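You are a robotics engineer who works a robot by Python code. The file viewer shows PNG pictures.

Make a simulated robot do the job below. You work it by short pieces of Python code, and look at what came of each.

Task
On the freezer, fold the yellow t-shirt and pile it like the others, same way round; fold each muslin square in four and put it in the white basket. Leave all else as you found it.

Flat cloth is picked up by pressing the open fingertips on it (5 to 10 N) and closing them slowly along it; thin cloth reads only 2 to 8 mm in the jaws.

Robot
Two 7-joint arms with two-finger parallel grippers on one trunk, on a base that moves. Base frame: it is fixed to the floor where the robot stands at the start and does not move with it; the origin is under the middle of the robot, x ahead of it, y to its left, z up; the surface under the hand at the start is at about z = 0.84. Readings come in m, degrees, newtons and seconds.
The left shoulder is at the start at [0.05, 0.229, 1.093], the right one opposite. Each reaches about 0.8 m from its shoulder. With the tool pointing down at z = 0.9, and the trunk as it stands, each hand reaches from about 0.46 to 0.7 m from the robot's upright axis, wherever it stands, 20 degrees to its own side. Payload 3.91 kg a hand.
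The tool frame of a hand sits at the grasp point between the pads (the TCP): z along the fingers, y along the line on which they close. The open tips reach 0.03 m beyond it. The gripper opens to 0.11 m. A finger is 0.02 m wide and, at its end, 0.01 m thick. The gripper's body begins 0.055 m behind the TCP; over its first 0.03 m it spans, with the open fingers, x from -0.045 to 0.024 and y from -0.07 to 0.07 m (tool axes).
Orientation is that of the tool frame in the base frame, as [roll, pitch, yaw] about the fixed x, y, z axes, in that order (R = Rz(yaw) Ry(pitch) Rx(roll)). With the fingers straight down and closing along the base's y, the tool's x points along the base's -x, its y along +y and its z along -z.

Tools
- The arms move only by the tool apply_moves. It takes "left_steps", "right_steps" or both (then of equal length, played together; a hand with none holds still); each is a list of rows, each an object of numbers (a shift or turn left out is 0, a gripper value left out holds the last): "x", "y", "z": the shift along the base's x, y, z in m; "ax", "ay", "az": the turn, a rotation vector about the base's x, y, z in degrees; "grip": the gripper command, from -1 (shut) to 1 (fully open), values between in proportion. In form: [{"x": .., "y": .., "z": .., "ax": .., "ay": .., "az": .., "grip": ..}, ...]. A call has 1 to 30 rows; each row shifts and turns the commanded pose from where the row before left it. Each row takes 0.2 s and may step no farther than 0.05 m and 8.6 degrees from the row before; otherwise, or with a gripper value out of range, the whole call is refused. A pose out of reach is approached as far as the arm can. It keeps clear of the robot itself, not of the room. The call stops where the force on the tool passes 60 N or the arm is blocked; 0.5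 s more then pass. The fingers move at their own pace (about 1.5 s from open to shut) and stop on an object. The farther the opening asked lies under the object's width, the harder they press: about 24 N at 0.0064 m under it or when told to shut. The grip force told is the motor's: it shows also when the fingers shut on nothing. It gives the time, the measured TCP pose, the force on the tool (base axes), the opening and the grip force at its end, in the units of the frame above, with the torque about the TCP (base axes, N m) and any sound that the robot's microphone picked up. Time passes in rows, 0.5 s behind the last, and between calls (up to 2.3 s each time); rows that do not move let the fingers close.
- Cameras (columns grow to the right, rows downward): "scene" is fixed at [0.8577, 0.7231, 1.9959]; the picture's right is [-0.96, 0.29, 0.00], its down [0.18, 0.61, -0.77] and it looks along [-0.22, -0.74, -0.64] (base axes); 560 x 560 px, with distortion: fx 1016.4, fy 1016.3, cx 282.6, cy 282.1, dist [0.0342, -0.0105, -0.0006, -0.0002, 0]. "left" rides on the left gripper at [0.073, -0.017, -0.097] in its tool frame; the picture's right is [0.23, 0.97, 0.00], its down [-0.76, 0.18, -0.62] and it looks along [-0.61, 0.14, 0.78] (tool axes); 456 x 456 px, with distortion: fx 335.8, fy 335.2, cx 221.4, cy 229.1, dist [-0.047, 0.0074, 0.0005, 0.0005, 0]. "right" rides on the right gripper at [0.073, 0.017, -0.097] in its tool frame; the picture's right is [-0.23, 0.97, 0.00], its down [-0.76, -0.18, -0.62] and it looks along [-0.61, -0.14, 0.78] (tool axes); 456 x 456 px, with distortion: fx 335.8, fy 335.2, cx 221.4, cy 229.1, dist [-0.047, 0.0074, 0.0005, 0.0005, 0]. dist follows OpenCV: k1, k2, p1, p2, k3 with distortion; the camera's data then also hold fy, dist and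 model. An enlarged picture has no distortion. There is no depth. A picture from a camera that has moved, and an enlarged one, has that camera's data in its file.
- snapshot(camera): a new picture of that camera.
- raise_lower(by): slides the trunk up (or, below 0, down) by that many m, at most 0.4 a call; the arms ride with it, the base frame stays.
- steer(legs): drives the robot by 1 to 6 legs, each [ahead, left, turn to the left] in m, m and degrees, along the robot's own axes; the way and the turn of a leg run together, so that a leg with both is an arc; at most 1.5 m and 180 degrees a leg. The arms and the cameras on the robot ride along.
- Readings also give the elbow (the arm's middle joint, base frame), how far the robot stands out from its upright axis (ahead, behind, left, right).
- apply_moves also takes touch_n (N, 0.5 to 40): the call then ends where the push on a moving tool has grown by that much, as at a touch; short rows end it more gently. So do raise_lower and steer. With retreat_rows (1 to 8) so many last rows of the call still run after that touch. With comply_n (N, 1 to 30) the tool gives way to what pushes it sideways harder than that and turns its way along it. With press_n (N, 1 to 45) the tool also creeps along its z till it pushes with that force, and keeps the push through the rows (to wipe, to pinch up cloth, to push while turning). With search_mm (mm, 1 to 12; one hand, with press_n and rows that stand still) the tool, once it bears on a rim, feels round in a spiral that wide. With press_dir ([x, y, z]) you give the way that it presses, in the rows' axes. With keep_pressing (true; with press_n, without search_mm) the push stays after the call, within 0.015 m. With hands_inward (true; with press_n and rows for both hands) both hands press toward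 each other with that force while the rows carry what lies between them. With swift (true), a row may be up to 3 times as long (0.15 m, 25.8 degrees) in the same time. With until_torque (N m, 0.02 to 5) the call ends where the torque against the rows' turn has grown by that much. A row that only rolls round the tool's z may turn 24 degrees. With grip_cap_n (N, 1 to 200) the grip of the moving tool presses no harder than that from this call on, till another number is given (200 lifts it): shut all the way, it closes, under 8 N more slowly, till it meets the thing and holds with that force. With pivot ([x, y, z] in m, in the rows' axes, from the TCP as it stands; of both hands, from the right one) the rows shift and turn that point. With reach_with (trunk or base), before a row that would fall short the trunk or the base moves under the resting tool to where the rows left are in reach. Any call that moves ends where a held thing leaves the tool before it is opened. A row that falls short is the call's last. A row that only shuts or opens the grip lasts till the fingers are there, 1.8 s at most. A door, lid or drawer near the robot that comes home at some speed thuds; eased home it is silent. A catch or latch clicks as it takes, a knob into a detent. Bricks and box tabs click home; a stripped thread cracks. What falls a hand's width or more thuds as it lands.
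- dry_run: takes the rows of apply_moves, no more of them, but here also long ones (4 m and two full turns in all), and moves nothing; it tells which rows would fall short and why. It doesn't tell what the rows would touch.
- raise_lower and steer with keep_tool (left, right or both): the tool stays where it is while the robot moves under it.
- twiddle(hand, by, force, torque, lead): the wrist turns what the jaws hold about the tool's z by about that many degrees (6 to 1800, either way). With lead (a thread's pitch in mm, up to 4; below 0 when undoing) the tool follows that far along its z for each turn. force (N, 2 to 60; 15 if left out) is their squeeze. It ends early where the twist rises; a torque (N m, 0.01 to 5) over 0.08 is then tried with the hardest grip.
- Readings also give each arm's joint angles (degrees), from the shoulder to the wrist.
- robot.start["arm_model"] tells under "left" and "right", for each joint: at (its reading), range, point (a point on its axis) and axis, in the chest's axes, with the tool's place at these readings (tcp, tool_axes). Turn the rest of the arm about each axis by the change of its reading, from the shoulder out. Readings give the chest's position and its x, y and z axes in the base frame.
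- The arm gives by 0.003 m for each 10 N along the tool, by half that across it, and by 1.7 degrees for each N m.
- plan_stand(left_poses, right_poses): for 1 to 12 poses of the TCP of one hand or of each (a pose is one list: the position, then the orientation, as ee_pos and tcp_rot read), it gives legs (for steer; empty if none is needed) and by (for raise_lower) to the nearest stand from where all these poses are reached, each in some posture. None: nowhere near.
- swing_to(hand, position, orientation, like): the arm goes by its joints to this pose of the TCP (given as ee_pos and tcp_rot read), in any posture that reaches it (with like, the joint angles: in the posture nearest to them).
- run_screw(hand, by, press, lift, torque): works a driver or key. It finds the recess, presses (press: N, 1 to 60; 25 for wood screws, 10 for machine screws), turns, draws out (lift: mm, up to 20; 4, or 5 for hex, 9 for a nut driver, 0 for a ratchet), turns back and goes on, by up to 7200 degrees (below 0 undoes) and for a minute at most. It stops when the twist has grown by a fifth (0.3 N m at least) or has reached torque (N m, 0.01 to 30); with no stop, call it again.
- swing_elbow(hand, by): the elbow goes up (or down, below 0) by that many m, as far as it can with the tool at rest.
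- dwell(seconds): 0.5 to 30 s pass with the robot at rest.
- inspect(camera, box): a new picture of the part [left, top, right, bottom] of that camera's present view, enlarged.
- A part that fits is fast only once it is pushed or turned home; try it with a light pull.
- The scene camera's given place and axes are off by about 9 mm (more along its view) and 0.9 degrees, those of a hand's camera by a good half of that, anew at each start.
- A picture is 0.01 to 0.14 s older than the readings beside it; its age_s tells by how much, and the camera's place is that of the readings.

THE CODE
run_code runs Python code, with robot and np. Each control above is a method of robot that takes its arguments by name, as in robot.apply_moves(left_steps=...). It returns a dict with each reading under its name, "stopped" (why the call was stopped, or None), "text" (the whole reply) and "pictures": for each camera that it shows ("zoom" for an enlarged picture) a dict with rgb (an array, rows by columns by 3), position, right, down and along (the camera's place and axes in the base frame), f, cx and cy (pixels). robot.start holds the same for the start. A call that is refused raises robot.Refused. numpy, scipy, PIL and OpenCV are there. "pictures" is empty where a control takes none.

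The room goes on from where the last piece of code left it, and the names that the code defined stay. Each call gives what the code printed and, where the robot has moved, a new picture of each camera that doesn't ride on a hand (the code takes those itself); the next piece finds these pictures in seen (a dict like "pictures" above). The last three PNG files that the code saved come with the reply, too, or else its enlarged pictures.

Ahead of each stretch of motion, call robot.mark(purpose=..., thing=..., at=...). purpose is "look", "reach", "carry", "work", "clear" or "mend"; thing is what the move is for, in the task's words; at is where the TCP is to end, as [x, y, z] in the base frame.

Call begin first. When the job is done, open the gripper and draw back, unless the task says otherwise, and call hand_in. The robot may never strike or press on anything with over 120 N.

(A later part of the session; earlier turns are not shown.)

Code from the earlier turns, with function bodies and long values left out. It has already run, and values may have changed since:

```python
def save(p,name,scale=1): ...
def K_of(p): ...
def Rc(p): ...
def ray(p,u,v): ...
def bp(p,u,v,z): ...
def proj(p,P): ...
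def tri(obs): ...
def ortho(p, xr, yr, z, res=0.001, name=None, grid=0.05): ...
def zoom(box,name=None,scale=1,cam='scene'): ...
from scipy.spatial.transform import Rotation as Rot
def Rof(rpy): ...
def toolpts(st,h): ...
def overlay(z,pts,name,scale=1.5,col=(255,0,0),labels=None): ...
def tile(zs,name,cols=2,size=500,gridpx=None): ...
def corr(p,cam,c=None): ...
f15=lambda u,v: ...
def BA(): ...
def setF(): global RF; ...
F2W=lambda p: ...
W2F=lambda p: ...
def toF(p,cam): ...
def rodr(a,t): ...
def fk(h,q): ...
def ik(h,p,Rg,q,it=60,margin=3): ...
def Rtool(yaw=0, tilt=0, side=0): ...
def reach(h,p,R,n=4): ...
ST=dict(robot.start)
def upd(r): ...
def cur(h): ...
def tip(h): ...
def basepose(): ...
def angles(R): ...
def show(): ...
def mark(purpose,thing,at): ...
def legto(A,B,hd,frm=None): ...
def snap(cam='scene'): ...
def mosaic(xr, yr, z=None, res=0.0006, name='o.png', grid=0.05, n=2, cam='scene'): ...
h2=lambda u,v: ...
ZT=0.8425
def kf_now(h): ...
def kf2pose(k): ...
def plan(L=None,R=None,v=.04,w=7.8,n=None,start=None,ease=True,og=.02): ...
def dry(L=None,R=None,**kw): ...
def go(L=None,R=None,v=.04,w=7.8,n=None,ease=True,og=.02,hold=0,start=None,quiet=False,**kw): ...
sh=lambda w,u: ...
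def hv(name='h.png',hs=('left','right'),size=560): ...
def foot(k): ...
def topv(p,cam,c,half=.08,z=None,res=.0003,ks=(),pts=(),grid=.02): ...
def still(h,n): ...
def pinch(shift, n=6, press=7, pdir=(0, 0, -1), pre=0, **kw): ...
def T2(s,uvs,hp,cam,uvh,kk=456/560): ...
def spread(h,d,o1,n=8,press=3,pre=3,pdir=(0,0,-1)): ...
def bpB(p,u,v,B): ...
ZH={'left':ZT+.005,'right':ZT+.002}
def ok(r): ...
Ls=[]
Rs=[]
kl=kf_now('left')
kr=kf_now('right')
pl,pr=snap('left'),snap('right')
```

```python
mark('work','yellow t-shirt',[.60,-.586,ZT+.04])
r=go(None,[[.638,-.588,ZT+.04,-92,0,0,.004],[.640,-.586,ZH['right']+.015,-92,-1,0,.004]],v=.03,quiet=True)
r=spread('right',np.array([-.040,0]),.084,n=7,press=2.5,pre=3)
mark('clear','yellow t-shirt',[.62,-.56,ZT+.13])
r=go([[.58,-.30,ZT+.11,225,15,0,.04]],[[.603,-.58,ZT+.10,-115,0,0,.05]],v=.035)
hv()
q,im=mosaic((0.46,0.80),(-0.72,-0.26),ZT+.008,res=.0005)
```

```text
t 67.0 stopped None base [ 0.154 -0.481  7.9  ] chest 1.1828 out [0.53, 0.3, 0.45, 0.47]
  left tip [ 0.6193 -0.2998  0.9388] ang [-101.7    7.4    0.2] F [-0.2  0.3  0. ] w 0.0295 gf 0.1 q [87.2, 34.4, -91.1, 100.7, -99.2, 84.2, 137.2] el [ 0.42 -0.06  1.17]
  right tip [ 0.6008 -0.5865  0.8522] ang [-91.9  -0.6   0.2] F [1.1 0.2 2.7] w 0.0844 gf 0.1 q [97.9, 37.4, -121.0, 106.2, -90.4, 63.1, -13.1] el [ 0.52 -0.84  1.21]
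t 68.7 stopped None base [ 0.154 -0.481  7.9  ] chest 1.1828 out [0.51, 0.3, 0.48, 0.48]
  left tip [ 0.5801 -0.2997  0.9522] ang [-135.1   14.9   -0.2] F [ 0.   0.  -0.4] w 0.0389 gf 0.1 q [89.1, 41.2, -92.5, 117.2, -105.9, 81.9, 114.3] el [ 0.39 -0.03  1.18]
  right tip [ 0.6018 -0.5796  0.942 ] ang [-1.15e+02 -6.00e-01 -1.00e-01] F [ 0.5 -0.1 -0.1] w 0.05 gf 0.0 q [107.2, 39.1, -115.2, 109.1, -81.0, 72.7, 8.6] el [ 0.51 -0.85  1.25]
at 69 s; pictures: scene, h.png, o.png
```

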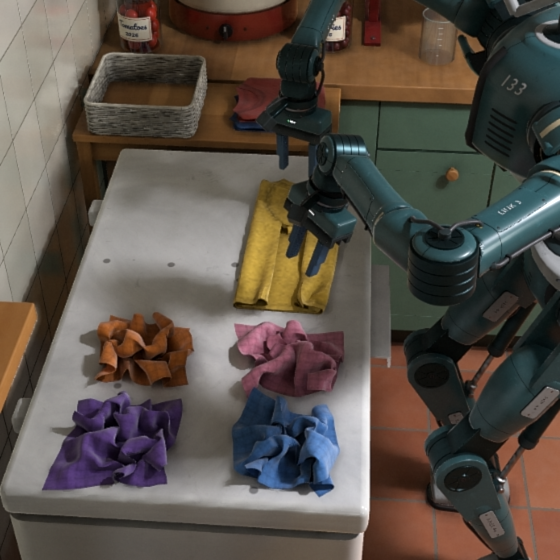

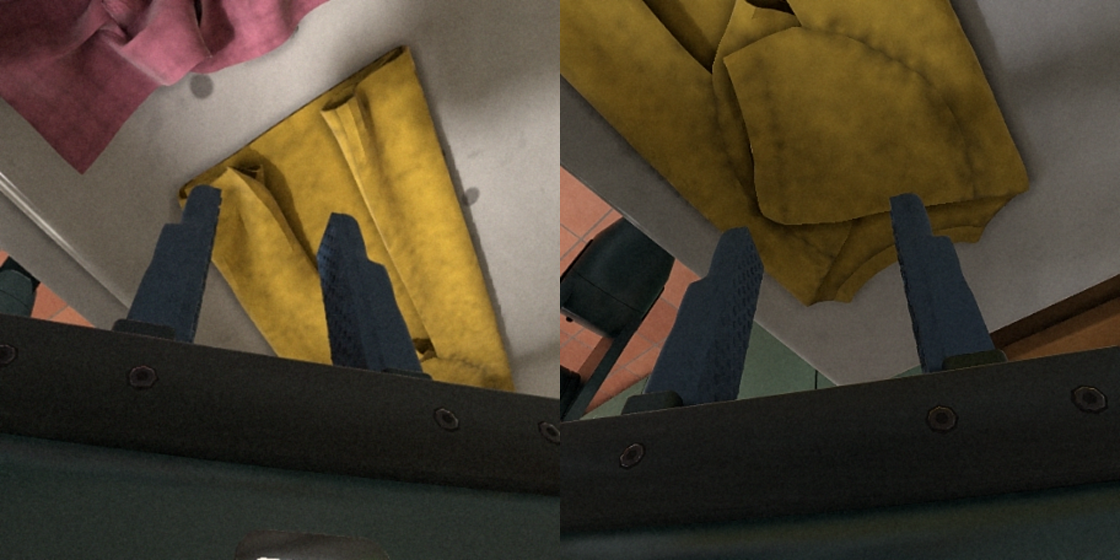

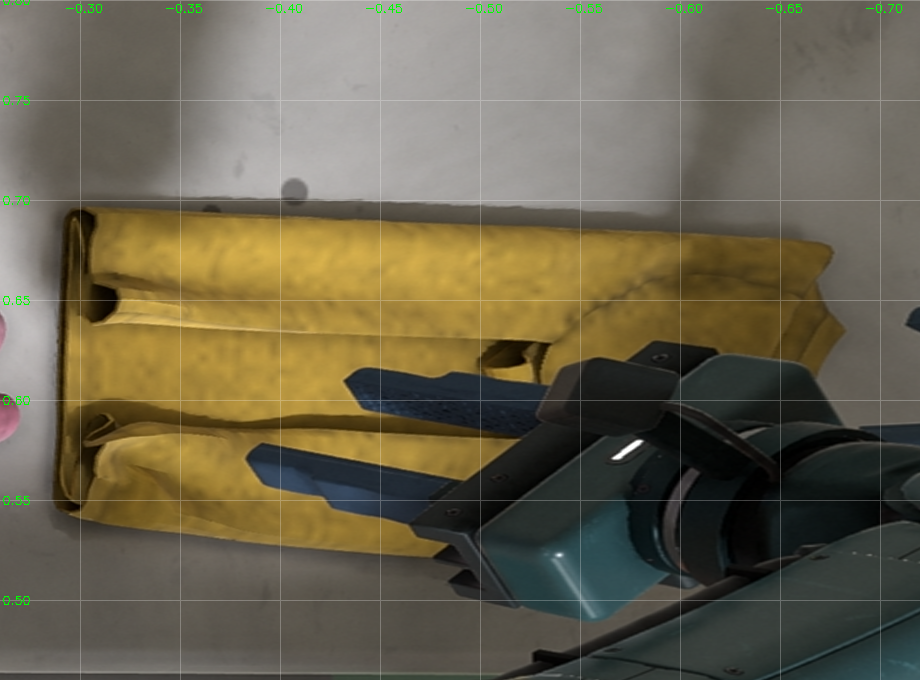

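```python
pr=snap('right')
tile([topv(pr,'right',(.60,-.62),z=ZH['right']+.006,half=.11,res=.0003)],'a.png',cols=1,size=733)
def handpts(h,k):
    p,R=kf2pose(np.array(k,float)); w=k[6]; P=[]
    sy=-1 if h=='left' else 1
    for x in(-.045,-.01,.024):
        for y in np.linspace(-.07,.07,8):
            for z in(-.055,-.085): P.append((x,y,z,0))
    for x in(-.052,-.01,.03):
        for y in np.linspace(-.058,.058,7):
            for z in(-.10,-.13): P.append((x,y,z,0))
    for z in np.linspace(-.05,.02,6):
        for s in(1,-1): P.append((0,s*(w/2+.006),z,.011))
    P+=[(0,0,-.15,.047),(0,0,-.19,.055),(.083,sy*.019,-.11,.024),(.06,sy*.015,-.135,.012)]
    P=np.array(P); return P[:,:3]@R.T+p,P[:,3]
def clear(kl,kr):
    a,ra=handpts('left',kl);b,rb=handpts('right',kr)
    return (np.linalg.norm(a[:,None]-b[None],axis=2)-ra[:,None]-rb[None]).min()
def lowest(h,k):
    a,ra=handpts(h,k); m=ra!=.011; return (a[m,2]-ra[m]).min()
def simarm(h,kk,base,chest=None,q=None):
    # follows a path with my own IK; gives the worst error and the joints
    chest=ST['chest position'][2] if chest is None else chest
    Rb=Rot.from_euler('z',base[2],degrees=True).as_matrix();o=np.array([base[0],base[1],chest])
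    q=np.radians(ST[h+'_joint angles']) if q is None else np.radians(q); E=[];Q=[]
    for k in kk:
        p,R=kf2pose(k); q,e=ik(h,Rb.T@(p-o),Rb.T@R,q); E.append(e);Q.append(np.degrees(q))
    return np.array(E),np.array(Q)
def wristdist(h,k,base,chest=None):
    chest=ST['chest position'][2] if chest is None else chest
    Rb=Rot.from_euler('z',base[2],degrees=True).as_matrix();o=np.array([base[0],base[1],chest])
    p,R=kf2pose(np.array(k,float)); return np.linalg.norm(p-.19*R[:,2]-(o+Rb@np.array([.05,.229 if h=='left' else -.229,0])))
def ang_of(R,yaw0):
    a=angles(R); a[0]+=360*np.round((yaw0-a[0])/360); return a
def Rz(a): return Rot.from_euler('z',a,degrees=True).as_matrix()
def Ry(a): return Rot.from_euler('y',a,degrees=True).as_matrix()
for tl in(20,30,40):
    print(tl,clear([.525,-.635,ZT,177,tl,0,.04],[.668,-.64,ZT,-183,0,0,.04]))
```

```text
20 0.037191407743077755
30 0.06552911034560585
40 0.09384721542661228
at 69 s; pictures: a.png
```

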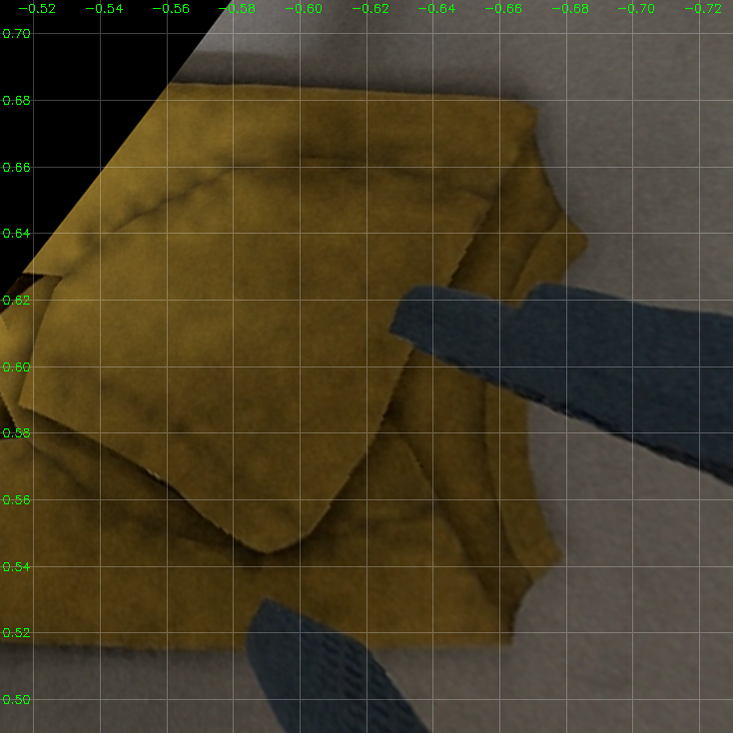

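```python
mark('reach','yellow t-shirt',[.666,-.643,ZT+.04])
upd(robot.steer(legs=[legto(0.145,-0.65,5)])); show(); assert not ST['stopped']
kl=[.534,-.636,ZH['left']+.035,177,18,0,.036];kr=[.666,-.643,ZH['right']+.035,-183,0,0,.036]
Ls=[[.545,-.56,ZT+.09,185,18,0,.036],kl];Rs=[[.66,-.68,ZT+.09,-175,0,0,.036],kr]
o,ks=plan(Ls,Rs);print(min(clear(a,b) for a,b in zip(ks['left'],ks['right'])))
assert ok(dry(Ls,Rs))
r=go(Ls,Rs)
pl,pr=hv()
tile([topv(pl,'left',kl,z=ZH['left']+.006,half=.06,res=.0002,ks=[kl]),topv(pr,'right',kr,z=ZH['right']+.006,half=.06,res=.0002,ks=[kr])],'a.png',size=600)
```

```text
t 70.6 stopped None base [ 0.15  -0.654  5.2  ] chest 1.1827 out [0.51, 0.3, 0.48, 0.48]
  left tip [ 0.5794 -0.4924  0.952 ] ang [-138.    14.8   -1. ] F [0.  0.  0.3] w 0.0389 gf 0.1 q [89.1, 41.2, -92.5, 117.1, -105.8, 81.9, 114.3] el [ 0.41 -0.21  1.18]
  right tip [ 0.5868 -0.7727  0.9415] ang [-1.178e+02 -5.000e-01  1.000e-01] F [ 0.2 -0.5 -0.4] w 0.05 gf 0.0 q [107.2, 39.1, -115.2, 109.1, -81.1, 72.7, 8.5] el [ 0.48 -1.04  1.25]
0.0191054866404241
N 13 every row is in reach
t 74.2 stopped None base [ 0.149 -0.652  5.1  ] chest 1.1828 out [0.61, 0.3, 0.34, 0.34]
  left tip [ 0.5339 -0.6346  0.8828] ang [177.1  18.    0. ] F [ 0.   0.4 -0.5] w 0.0358 gf 0.1 q [84.6, 13.6, -102.4, 112.9, -118.4, 81.8, 95.7] el [ 0.48 -0.34  1.15]
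  right tip [ 0.6658 -0.6424  0.8799] ang [177.   -0.2   0. ] F [-0.  -0.2 -0.5] w 0.0367 gf 0.0 q [96.3, 10.1, -116.4, 73.5, -75.8, 68.0, 67.2] el [ 0.53 -0.89  1.21]
at 74 s; pictures: scene, h.png, a.png
```

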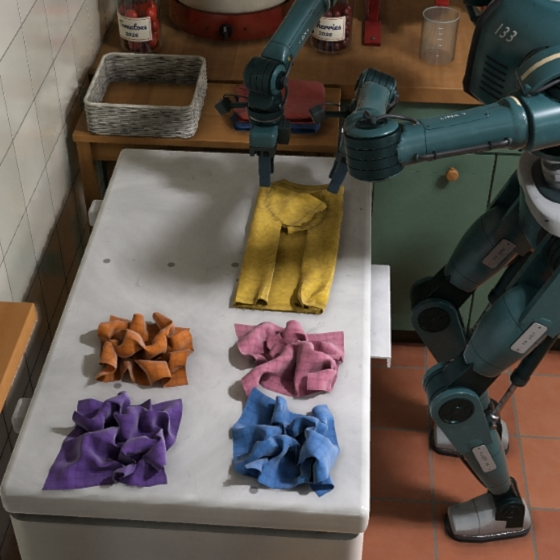

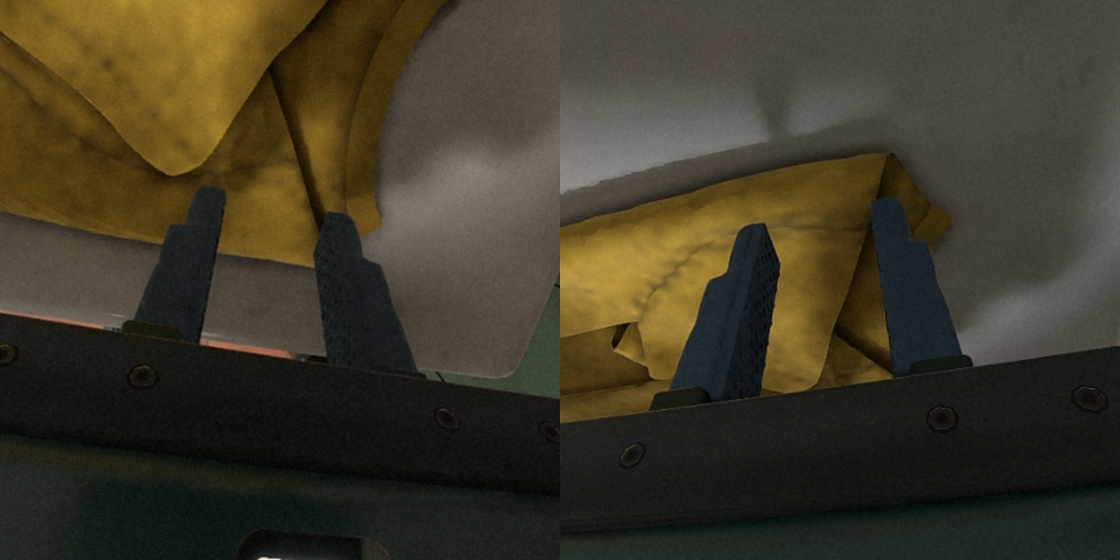

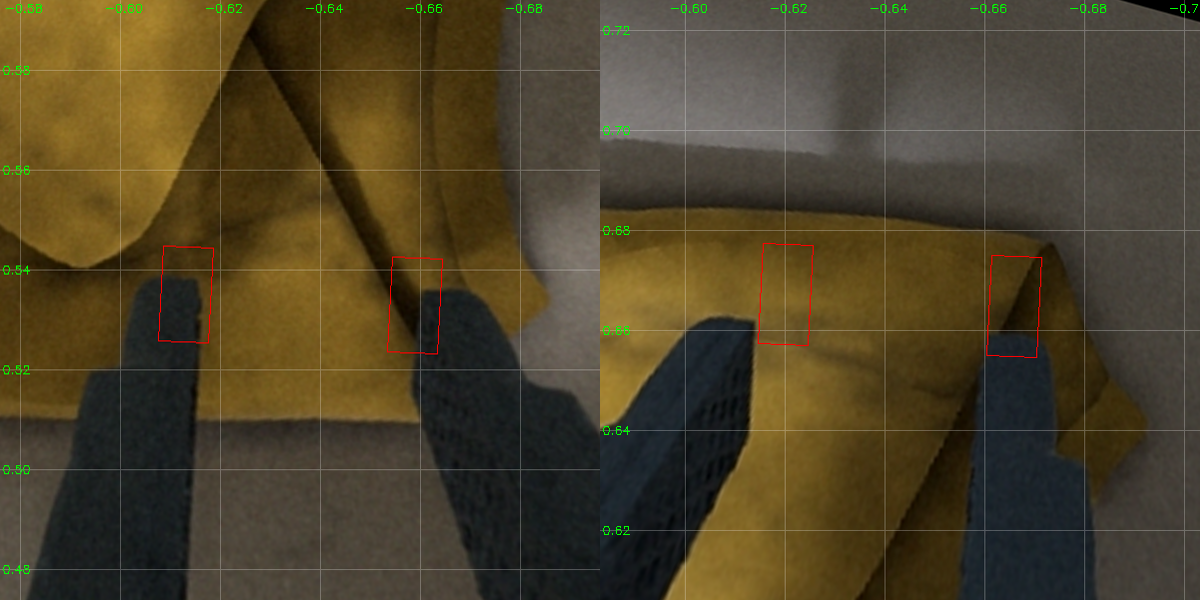

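```python
kl=[.528,-.635,ZH['left']+.015,177,18,0,.037];kr=[.668,-.641,ZH['right']+.012,-183,0,0,.037]
r=go([kl],[kr],v=.02,quiet=True)
mark('work','yellow t-shirt',[.668,-.626,ZT+.035])
d=np.array([.052,.999])*.0145
r=pinch({'left':d,'right':d},n=5,pre=4,press=8)
hv()
```

```text
t 77.7 stopped None base [ 0.149 -0.652  5.1  ] chest 1.1831 out [0.62, 0.3, 0.35, 0.32]
  left tip [ 0.5285 -0.621   0.8565] ang [ 1.77e+02  1.82e+01 -1.00e-01] F [ 0.6 -0.1  8. ] w 0.0023 gf 16.8 q [81.9, 15.8, -105.2, 113.9, -122.8, 79.9, 96.4] el [ 0.47 -0.33  1.13]
  right tip [ 0.6697 -0.6274  0.8495] ang [176.8   0.5  -0. ] F [-0.2 -1.8  8.1] w 0.0077 gf 5.8 q [92.3, 6.3, -117.2, 68.0, -77.4, 66.0, 66.9] el [ 0.53 -0.87  1.19]
at 78 s; pictures: scene, h.png
```

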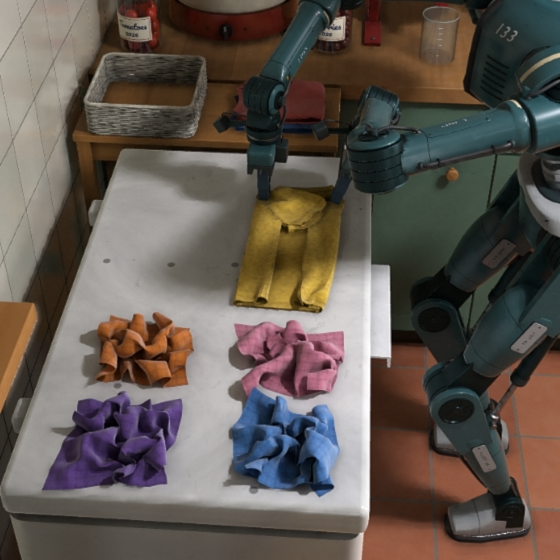

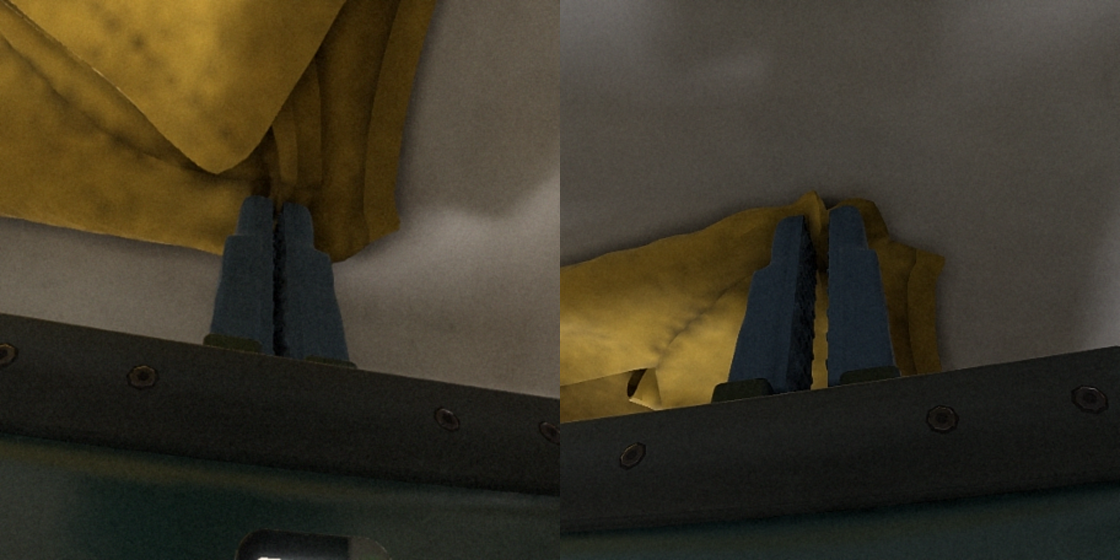

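```python
class Pair:
    def __init__(s):
        s.k={h:kf_now(h) for h in('left','right')}
        s.M=(s.k['left'][:3]+s.k['right'][:3])/2
    def at(s,A,B,z,psi=0,tau=0,g=None,sep=1.):
        out=[]
        for h in('left','right'):
            k=s.k[h]; Rm=Ry(-tau)@Rz(psi)
            p=np.array([A,B,z])+Rz(psi)@((k[:3]-s.M)*[sep,sep,1])
            a=ang_of(Rm@Rtool(*k[3:6]),k[3]+psi)
            out.append(np.r_[p,a,k[6] if g is None else g])
        return out
    def path(s,W):
        X=[s.at(*w) for w in W]; return [x[0] for x in X],[x[1] for x in X]
P=Pair();print(P.M)
z0=P.M[2]-.006
W=[(.60,-.60,z0+.075,-3,0),(.62,-.58,z0+.22,-35,12),(.68,-.61,z0+.35,-72,28),(.72,-.64,z0+.365,-87,32),(.66,-.64,z0+.30,-87,30),(.57,-.64,z0+.22,-87,20),(.485,-.64,z0+.145,-87,0),(.56,-.64,z0+.125,-87,-15),(.635,-.64,z0+.03,-87,-32)]
Ls,Rs=P.path(W)
dry(Ls,Rs)
for h,K in(('left',Ls),('right',Rs)): print([round(wristdist(h,k,basepose()),3) for k in K],[round(lowest(h,k)-ZT,3) for k in K])
mark('work','yellow t-shirt',[.67,-.60,z0+.105])
r=go(Ls[:1],Rs[:1],v=.025)
hv()
zoom([220,120,380,320],'a.png',1.5)
```

```text
[ 0.59906496 -0.62417301  0.85300275]
N 32 every row is in reach
[np.float64(0.333), np.float64(0.308), np.float64(0.417), np.float64(0.482), np.float64(0.41), np.float64(0.337), np.float64(0.314), np.float64(0.439), np.float64(0.583)] [np.float64(0.149), np.float64(0.272), np.float64(0.375), np.float64(0.391), np.float64(0.329), np.float64(0.265), np.float64(0.219), np.float64(0.181), np.float64(0.059)]
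[np.float64(0.525), np.float64(0.491), np.float64(0.472), np.float64(0.47), np.float64(0.4), np.float64(0.334), np.float64(0.315), np.float64(0.432), np.float64(0.572)] [np.float64(0.161), np.float64(0.287), np.float64(0.388), np.float64(0.401), np.float64(0.339), np.float64(0.277), np.float64(0.231), np.float64(0.19), np.float64(0.066)]
t 79.6 stopped None base [ 0.149 -0.652  5.1  ] chest 1.1827 out [0.62, 0.3, 0.39, 0.31]
  left tip [ 0.5301 -0.5934  0.9216] ang [174.1  18.   -1.1] F [ 0.2 -0.  -0.4] w 0.0022 gf 16.3 q [88.7, 23.1, -99.2, 121.0, -114.2, 82.7, 90.0] el [ 0.46 -0.29  1.17]
  right tip [ 0.6693 -0.6062  0.9139] ang [174.1   0.2  -0. ] F [-0.2 -0.1 -0.4] w 0.0072 gf 4.6 q [98.1, 4.7, -113.4, 68.0, -73.6, 72.4, 70.1] el [ 0.53 -0.86  1.22]
at 80 s; pictures: scene, h.png, a.png
```

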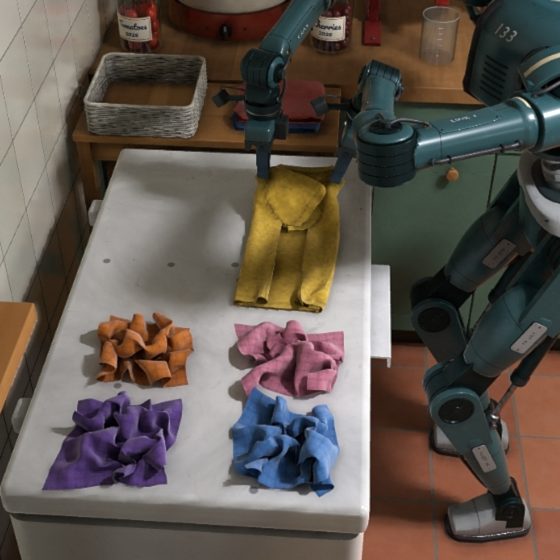

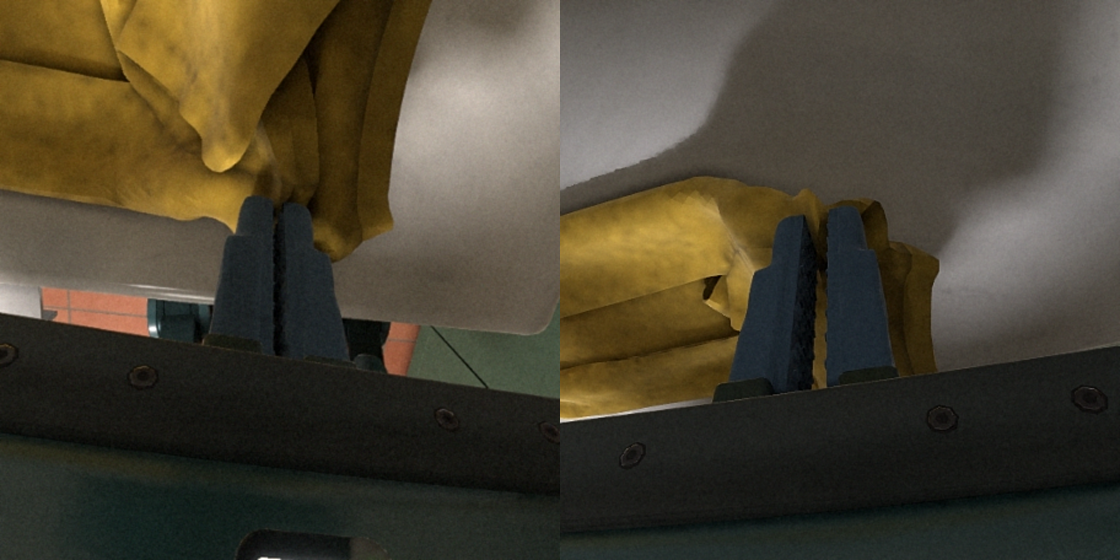

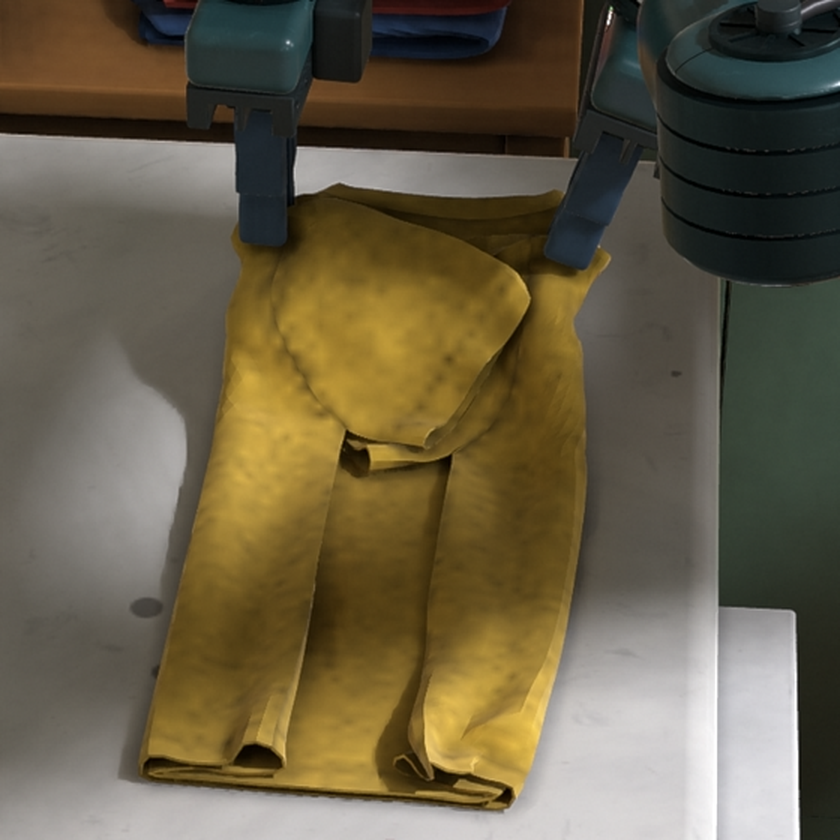

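```python
r=go(Ls[1:2],Rs[1:2],v=.035,grip_cap_n=20)
assert ST['left_gripper_width']>.001 and ST['right_gripper_width']>.001 and ST['right_gripper_force']>3 and ST['left_gripper_force']>3
r=go(Ls[2:4],Rs[2:4],v=.03,w=6.5)
hv()
```

```text
t 81.4 stopped None base [ 0.149 -0.652  5.1  ] chest 1.1895 out [0.56, 0.3, 0.48, 0.33]
  left tip [ 0.5644 -0.5374  1.0714] ang [137.9  26.5 -11.6] F [ 0.8 -0.3 -0.5] w 0.0022 gf 15.9 q [102.9, 42.4, -87.9, 127.0, -100.5, 77.9, 42.8] el [ 0.4  -0.21  1.24]
  right tip [ 0.6768 -0.6237  1.0637] ang [141.5  12.2  -0.2] F [-0.3  0.7 -0.5] w 0.005 gf 23.8 q [116.5, 10.5, -111.3, 80.2, -72.9, 75.9, 108.2] el [ 0.5  -0.89  1.32]
t 84.1 stopped None base [ 0.149 -0.652  5.1  ] chest 1.1819 out [0.59, 0.3, 0.42, 0.4]
  left tip [ 0.7192 -0.5686  1.2146] ang [ 78.7  31.3 -21.6] F [-0.1 -1.4 -0.5] w 0.0022 gf 15.8 q [109.6, 26.4, -79.9, 83.5, -89.3, 76.0, -39.5] el [ 0.43 -0.28  1.28]
  right tip [ 0.7202 -0.7094  1.2079] ang [89.9 31.9 -0.8] F [ 0.3  1.2 -0.6] w 0.0049 gf 23.2 q [134.3, 22.6, -113.5, 86.3, -78.4, 75.5, 153.8] el [ 0.44 -0.96  1.38]
at 84 s; pictures: scene, h.png
```

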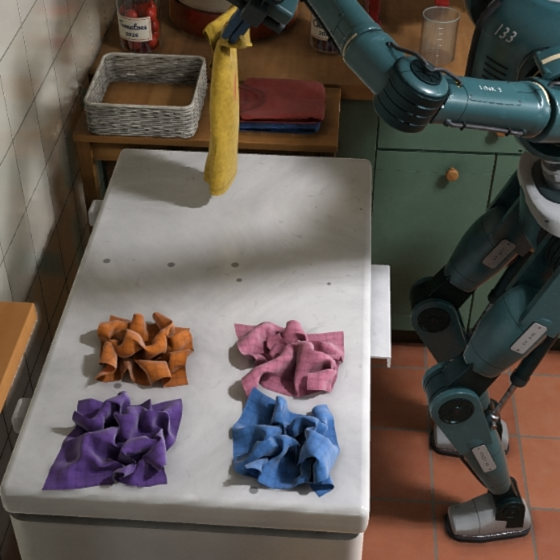

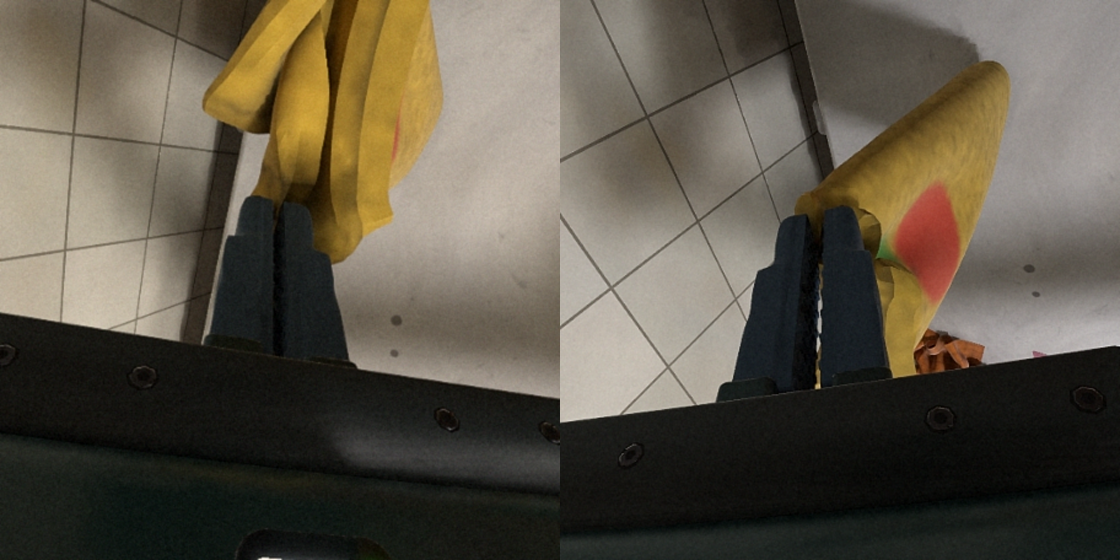

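```python
mark('work','yellow t-shirt',[.485,-.71,z0+.175])
W=[(.675,-.64,z0+.325,-87,30),(.62,-.64,z0+.275,-87,26),(.55,-.64,z0+.21,-87,16),(.485,-.64,z0+.15,-87,2)]
Ls,Rs=P.path([w+(None,.99) for w in W])
assert ok(dry(Ls,Rs))
r=go(Ls,Rs,v=.028,w=6)
hv()
zoom([200,100,390,290],'a.png',1.5)
```

```text
N 9 every row is in reach
t 87.2 stopped None base [ 0.149 -0.652  5.1  ] chest 1.1834 out [0.4, 0.3, 0.48, 0.36]
  left tip [ 0.4837 -0.5705  0.9998] ang [ 89.1   2.7 -18.2] F [ 0.1 -0.9  0. ] w 0.0022 gf 16.1 q [94.2, 41.5, -89.1, 127.0, -85.0, 72.6, -9.9] el [ 0.4  -0.21  1.2 ]
  right tip [ 0.4851 -0.7104  0.9936] ang [89.3  2.4 -0.5] F [ 0.2  0.9 -0.5] w 0.0047 gf 23.3 q [142.6, 14.4, -136.5, 126.7, -55.7, 45.3, 172.3] el [ 0.42 -0.92  1.42]
at 88 s; pictures: scene, h.png, a.png
```

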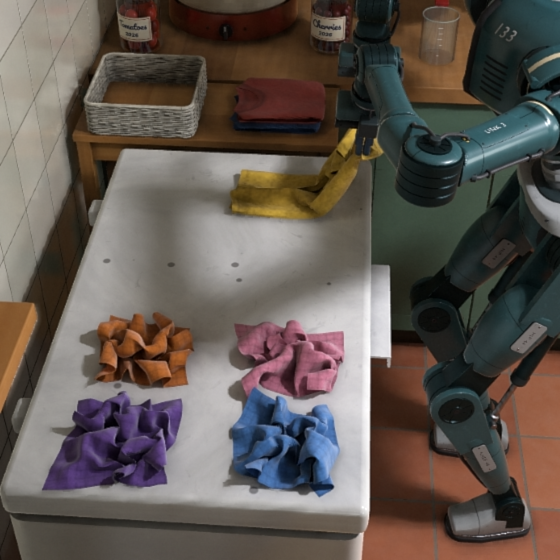

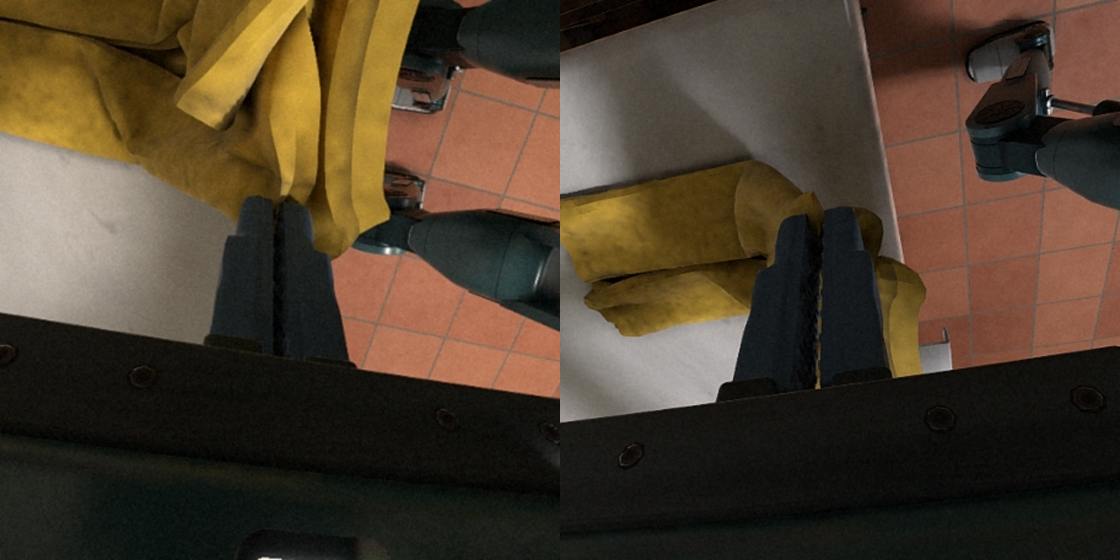

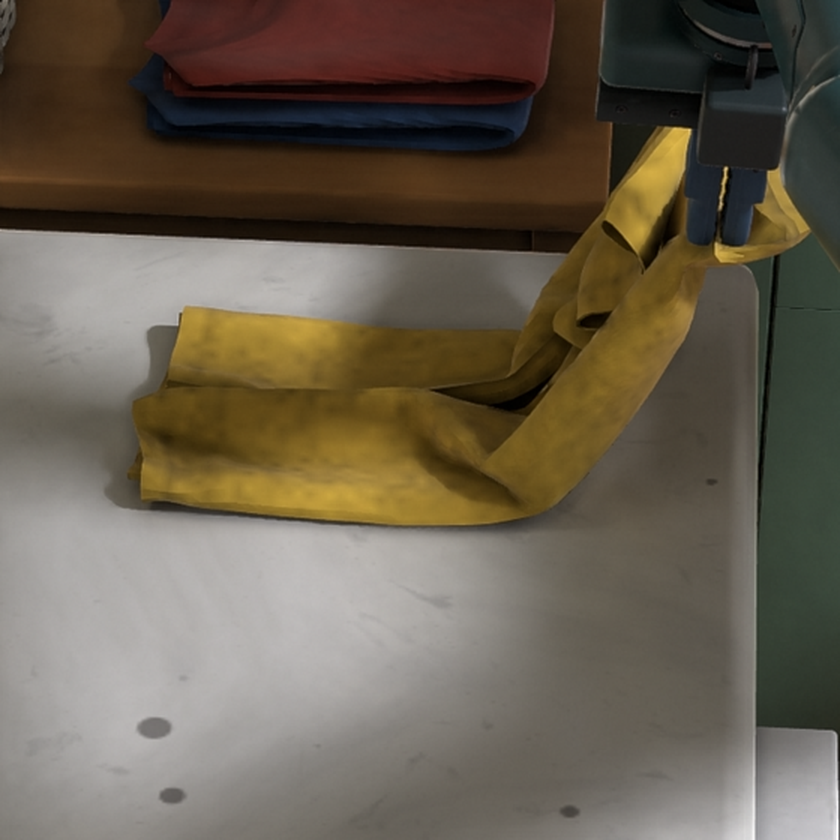

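```python
q,im=mosaic((0.44,0.80),(-0.80,-0.50),ZT+.004,res=.0004,grid=.02)
zoom([215,155,295,235],'a.png',1.3)
zoom([0,100,240,340],'b.png',1.5,cam='right')
```

```text
at 88 s; pictures: o.png, a.png, b.png
```

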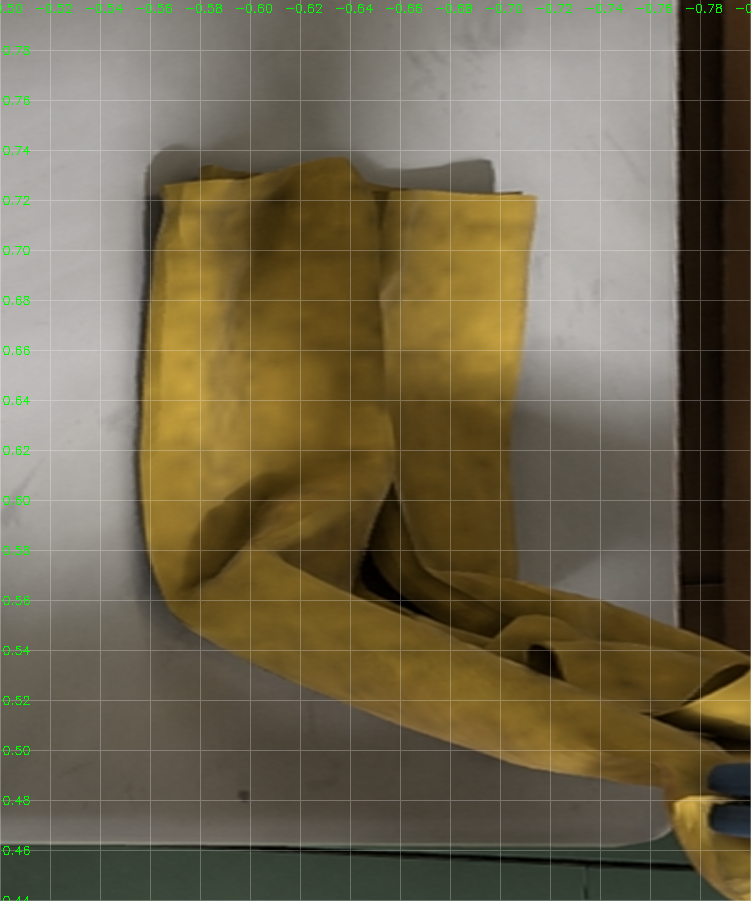

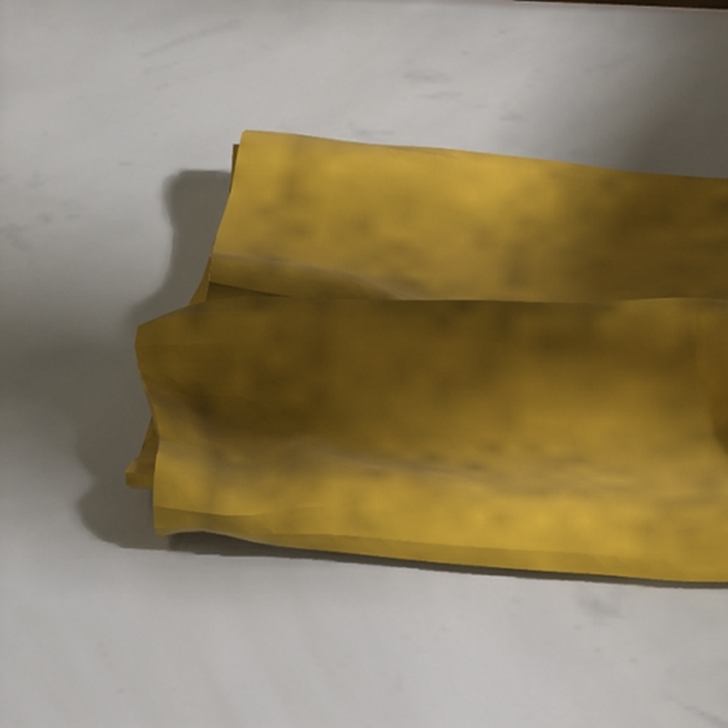

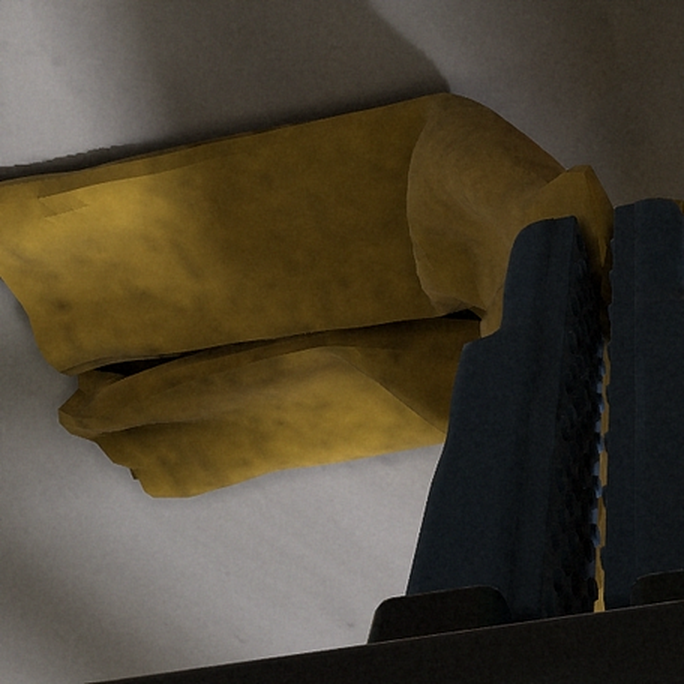

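```python
W=[(.44,-.636,z0+.165,-87,-5),(.49,-.634,z0+.145,-87,-12),(.565,-.632,z0+.115,-87,-22),(.612,-.632,z0+.065,-87,-28),(.626,-.632,z0+.032,-87,-30)]
Ls,Rs=P.path([w+(None,.99) for w in W])
dry(Ls,Rs)
for h,K in(('left',Ls),('right',Rs)): print([float(round(wristdist(h,k,basepose()),3)) for k in K],[float(round(lowest(h,k)-ZT,3)) for k in K])
```

```text
N 9 every row is in reach
[0.289, 0.36, 0.468, 0.539, 0.566] [0.234, 0.205, 0.16, 0.101, 0.064]
[0.299, 0.362, 0.464, 0.533, 0.559] [0.244, 0.214, 0.168, 0.108, 0.071]
at 88 s; pictures: scene
```

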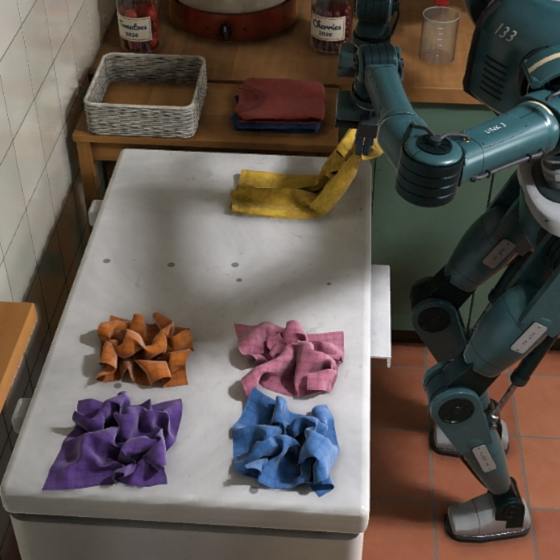

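```python
r=go(Ls[:1],Rs[:1],v=.02,w=6)
q,im=mosaic((0.42,0.78),(-0.80,-0.50),ZT+.006,res=.0004,grid=.02)
```

```text
t 88.9 stopped None base [ 0.149 -0.652  5.1  ] chest 1.1834 out [0.37, 0.3, 0.49, 0.38]
  left tip [ 0.4396 -0.5666  1.0158] ang [ 91.6  -4.1 -18.1] F [ 0.4 -0.7 -0.3] w 0.0022 gf 16.7 q [95.2, 43.0, -86.3, 130.6, -75.9, 75.5, -6.8] el [ 0.4  -0.2   1.21]
  right tip [ 0.4405 -0.7067  1.0085] ang [89.9 -5.3 -0.5] F [ 0.1  0.9 -0.3] w 0.0047 gf 23.0 q [142.2, 17.5, -131.3, 128.5, -47.2, 51.0, 169.4] el [ 0.42 -0.94  1.41]
at 89 s; pictures: scene, o.png
```

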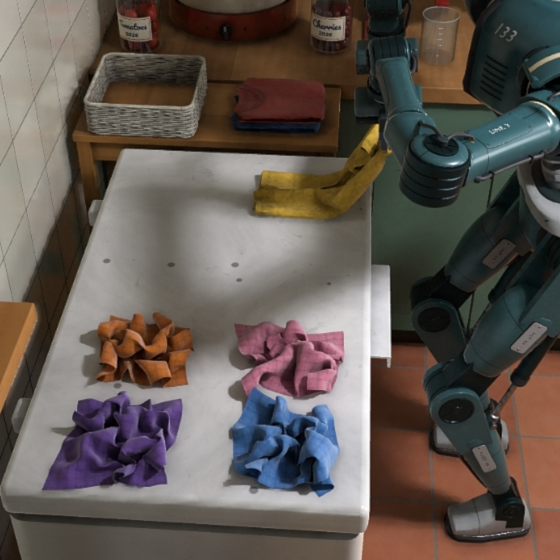

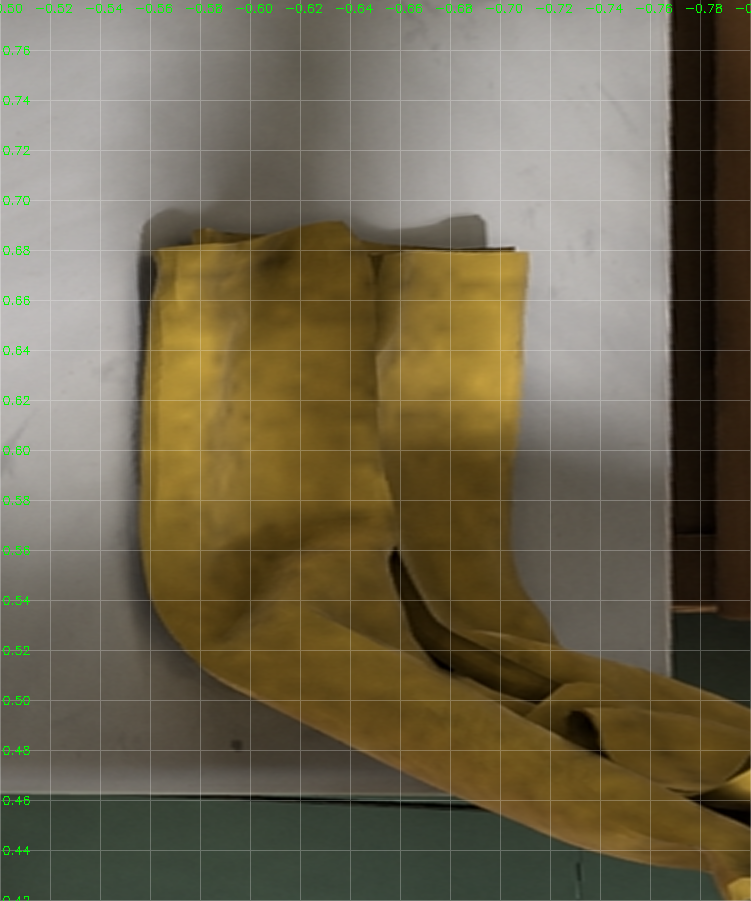

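```python
W=[(.495,-.633,z0+.138,-87,-12),(.56,-.630,z0+.108,-87,-22),(.608,-.629,z0+.066,-87,-30),(.628,-.629,z0+.038,-87,-34)]
Ls,Rs=P.path([w+(None,.99) for w in W])
assert ok(dry(Ls,Rs))
mark('work','yellow t-shirt',[.645,-.70,z0+.063])
r=go(Ls,Rs,v=.026,w=6)
hv()
zoom([220,130,380,260],'a.png',1.5)
```

```text
N 8 every row is in reach
t 91.9 stopped None base [ 0.149 -0.652  5.1  ] chest 1.1838 out [0.66, 0.3, 0.32, 0.31]
  left tip [ 0.6275 -0.5591  0.8885] ang [101.4 -31.2 -21.2] F [-0.2 -0.3  0. ] w 0.0022 gf 15.8 q [78.9, 9.5, -92.8, 43.5, -62.2, 98.0, -55.8] el [ 0.48 -0.36  1.12]
  right tip [ 0.6292 -0.6981  0.8817] ang [ 90.1 -34.2  -0.5] F [0.1 0.7 0. ] w 0.0045 gf 22.8 q [91.1, 5.1, -126.0, 46.1, -41.7, 93.4, 125.9] el [ 0.53 -0.86  1.18]
at 92 s; pictures: scene, h.png, a.png
```

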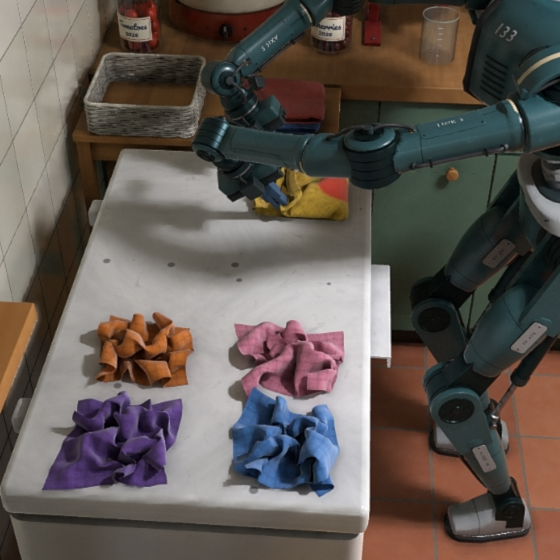

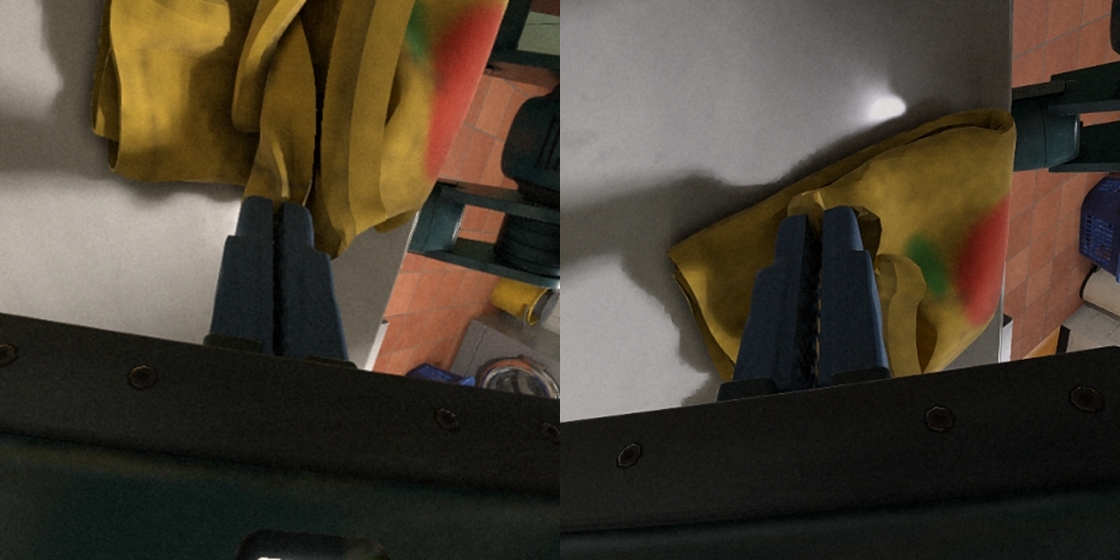

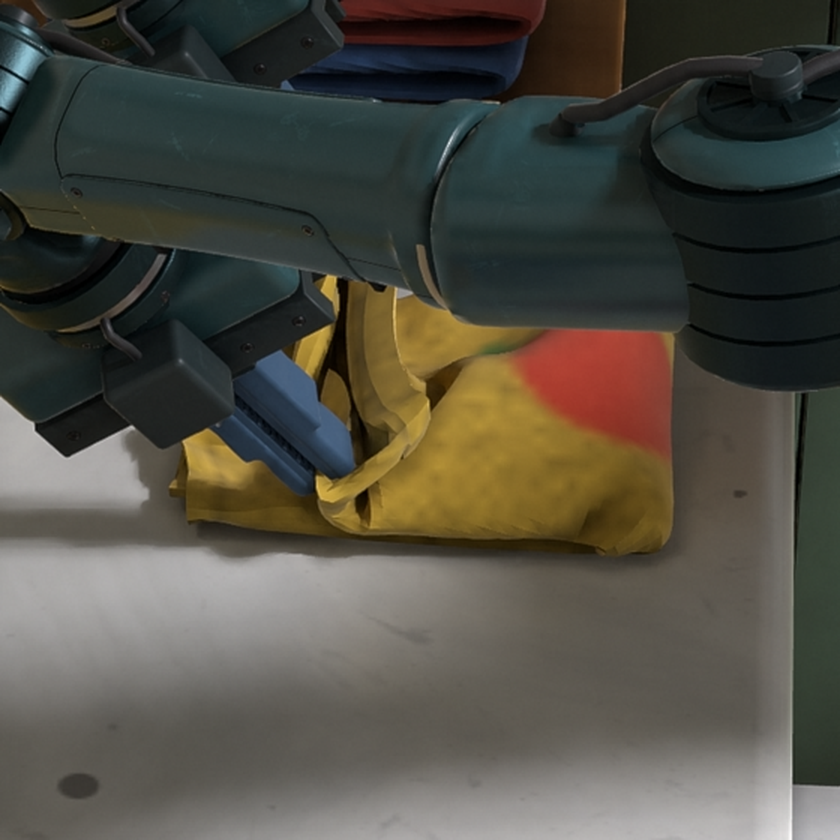

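```python
mark('clear','yellow t-shirt',[.60,-.72,ZT+.15])
W=[(.634,-.629,z0+.036,-87,-34,.026),(.66,-.629,z0+.058,-87,-25,.03,1.03),(.645,-.629,z0+.10,-87,-10,.02,1.05),(.60,-.629,z0+.11,-87,0,.006,1.05)]
Ls,Rs=P.path(W)
assert ok(dry(Ls,Rs))
r=go(Ls,Rs,v=.028,w=7,og=.012)
hv()
zoom([220,130,380,260],'a.png',1.5)
```

```text
N 7 every row is in reach
t 94.5 stopped None base [ 0.149 -0.652  5.1  ] chest 1.1829 out [0.52, 0.3, 0.45, 0.39]
  left tip [ 0.5996 -0.554   0.9614] ang [ 90.    0.9 -18.5] F [-0.3  0.1 -0.4] w 0.007 gf 0.0 q [90.2, 35.1, -92.6, 99.8, -81.3, 71.3, -31.9] el [ 0.43 -0.24  1.18]
  right tip [ 0.6002 -0.7034  0.9542] ang [89.9  0.2 -0.6] F [ 0.2 -0.  -0.2] w 0.0059 gf 0.1 q [118.5, 20.2, -128.0, 100.7, -65.9, 61.3, 160.4] el [ 0.49 -0.94  1.31]
at 95 s; pictures: scene, h.png, a.png
```

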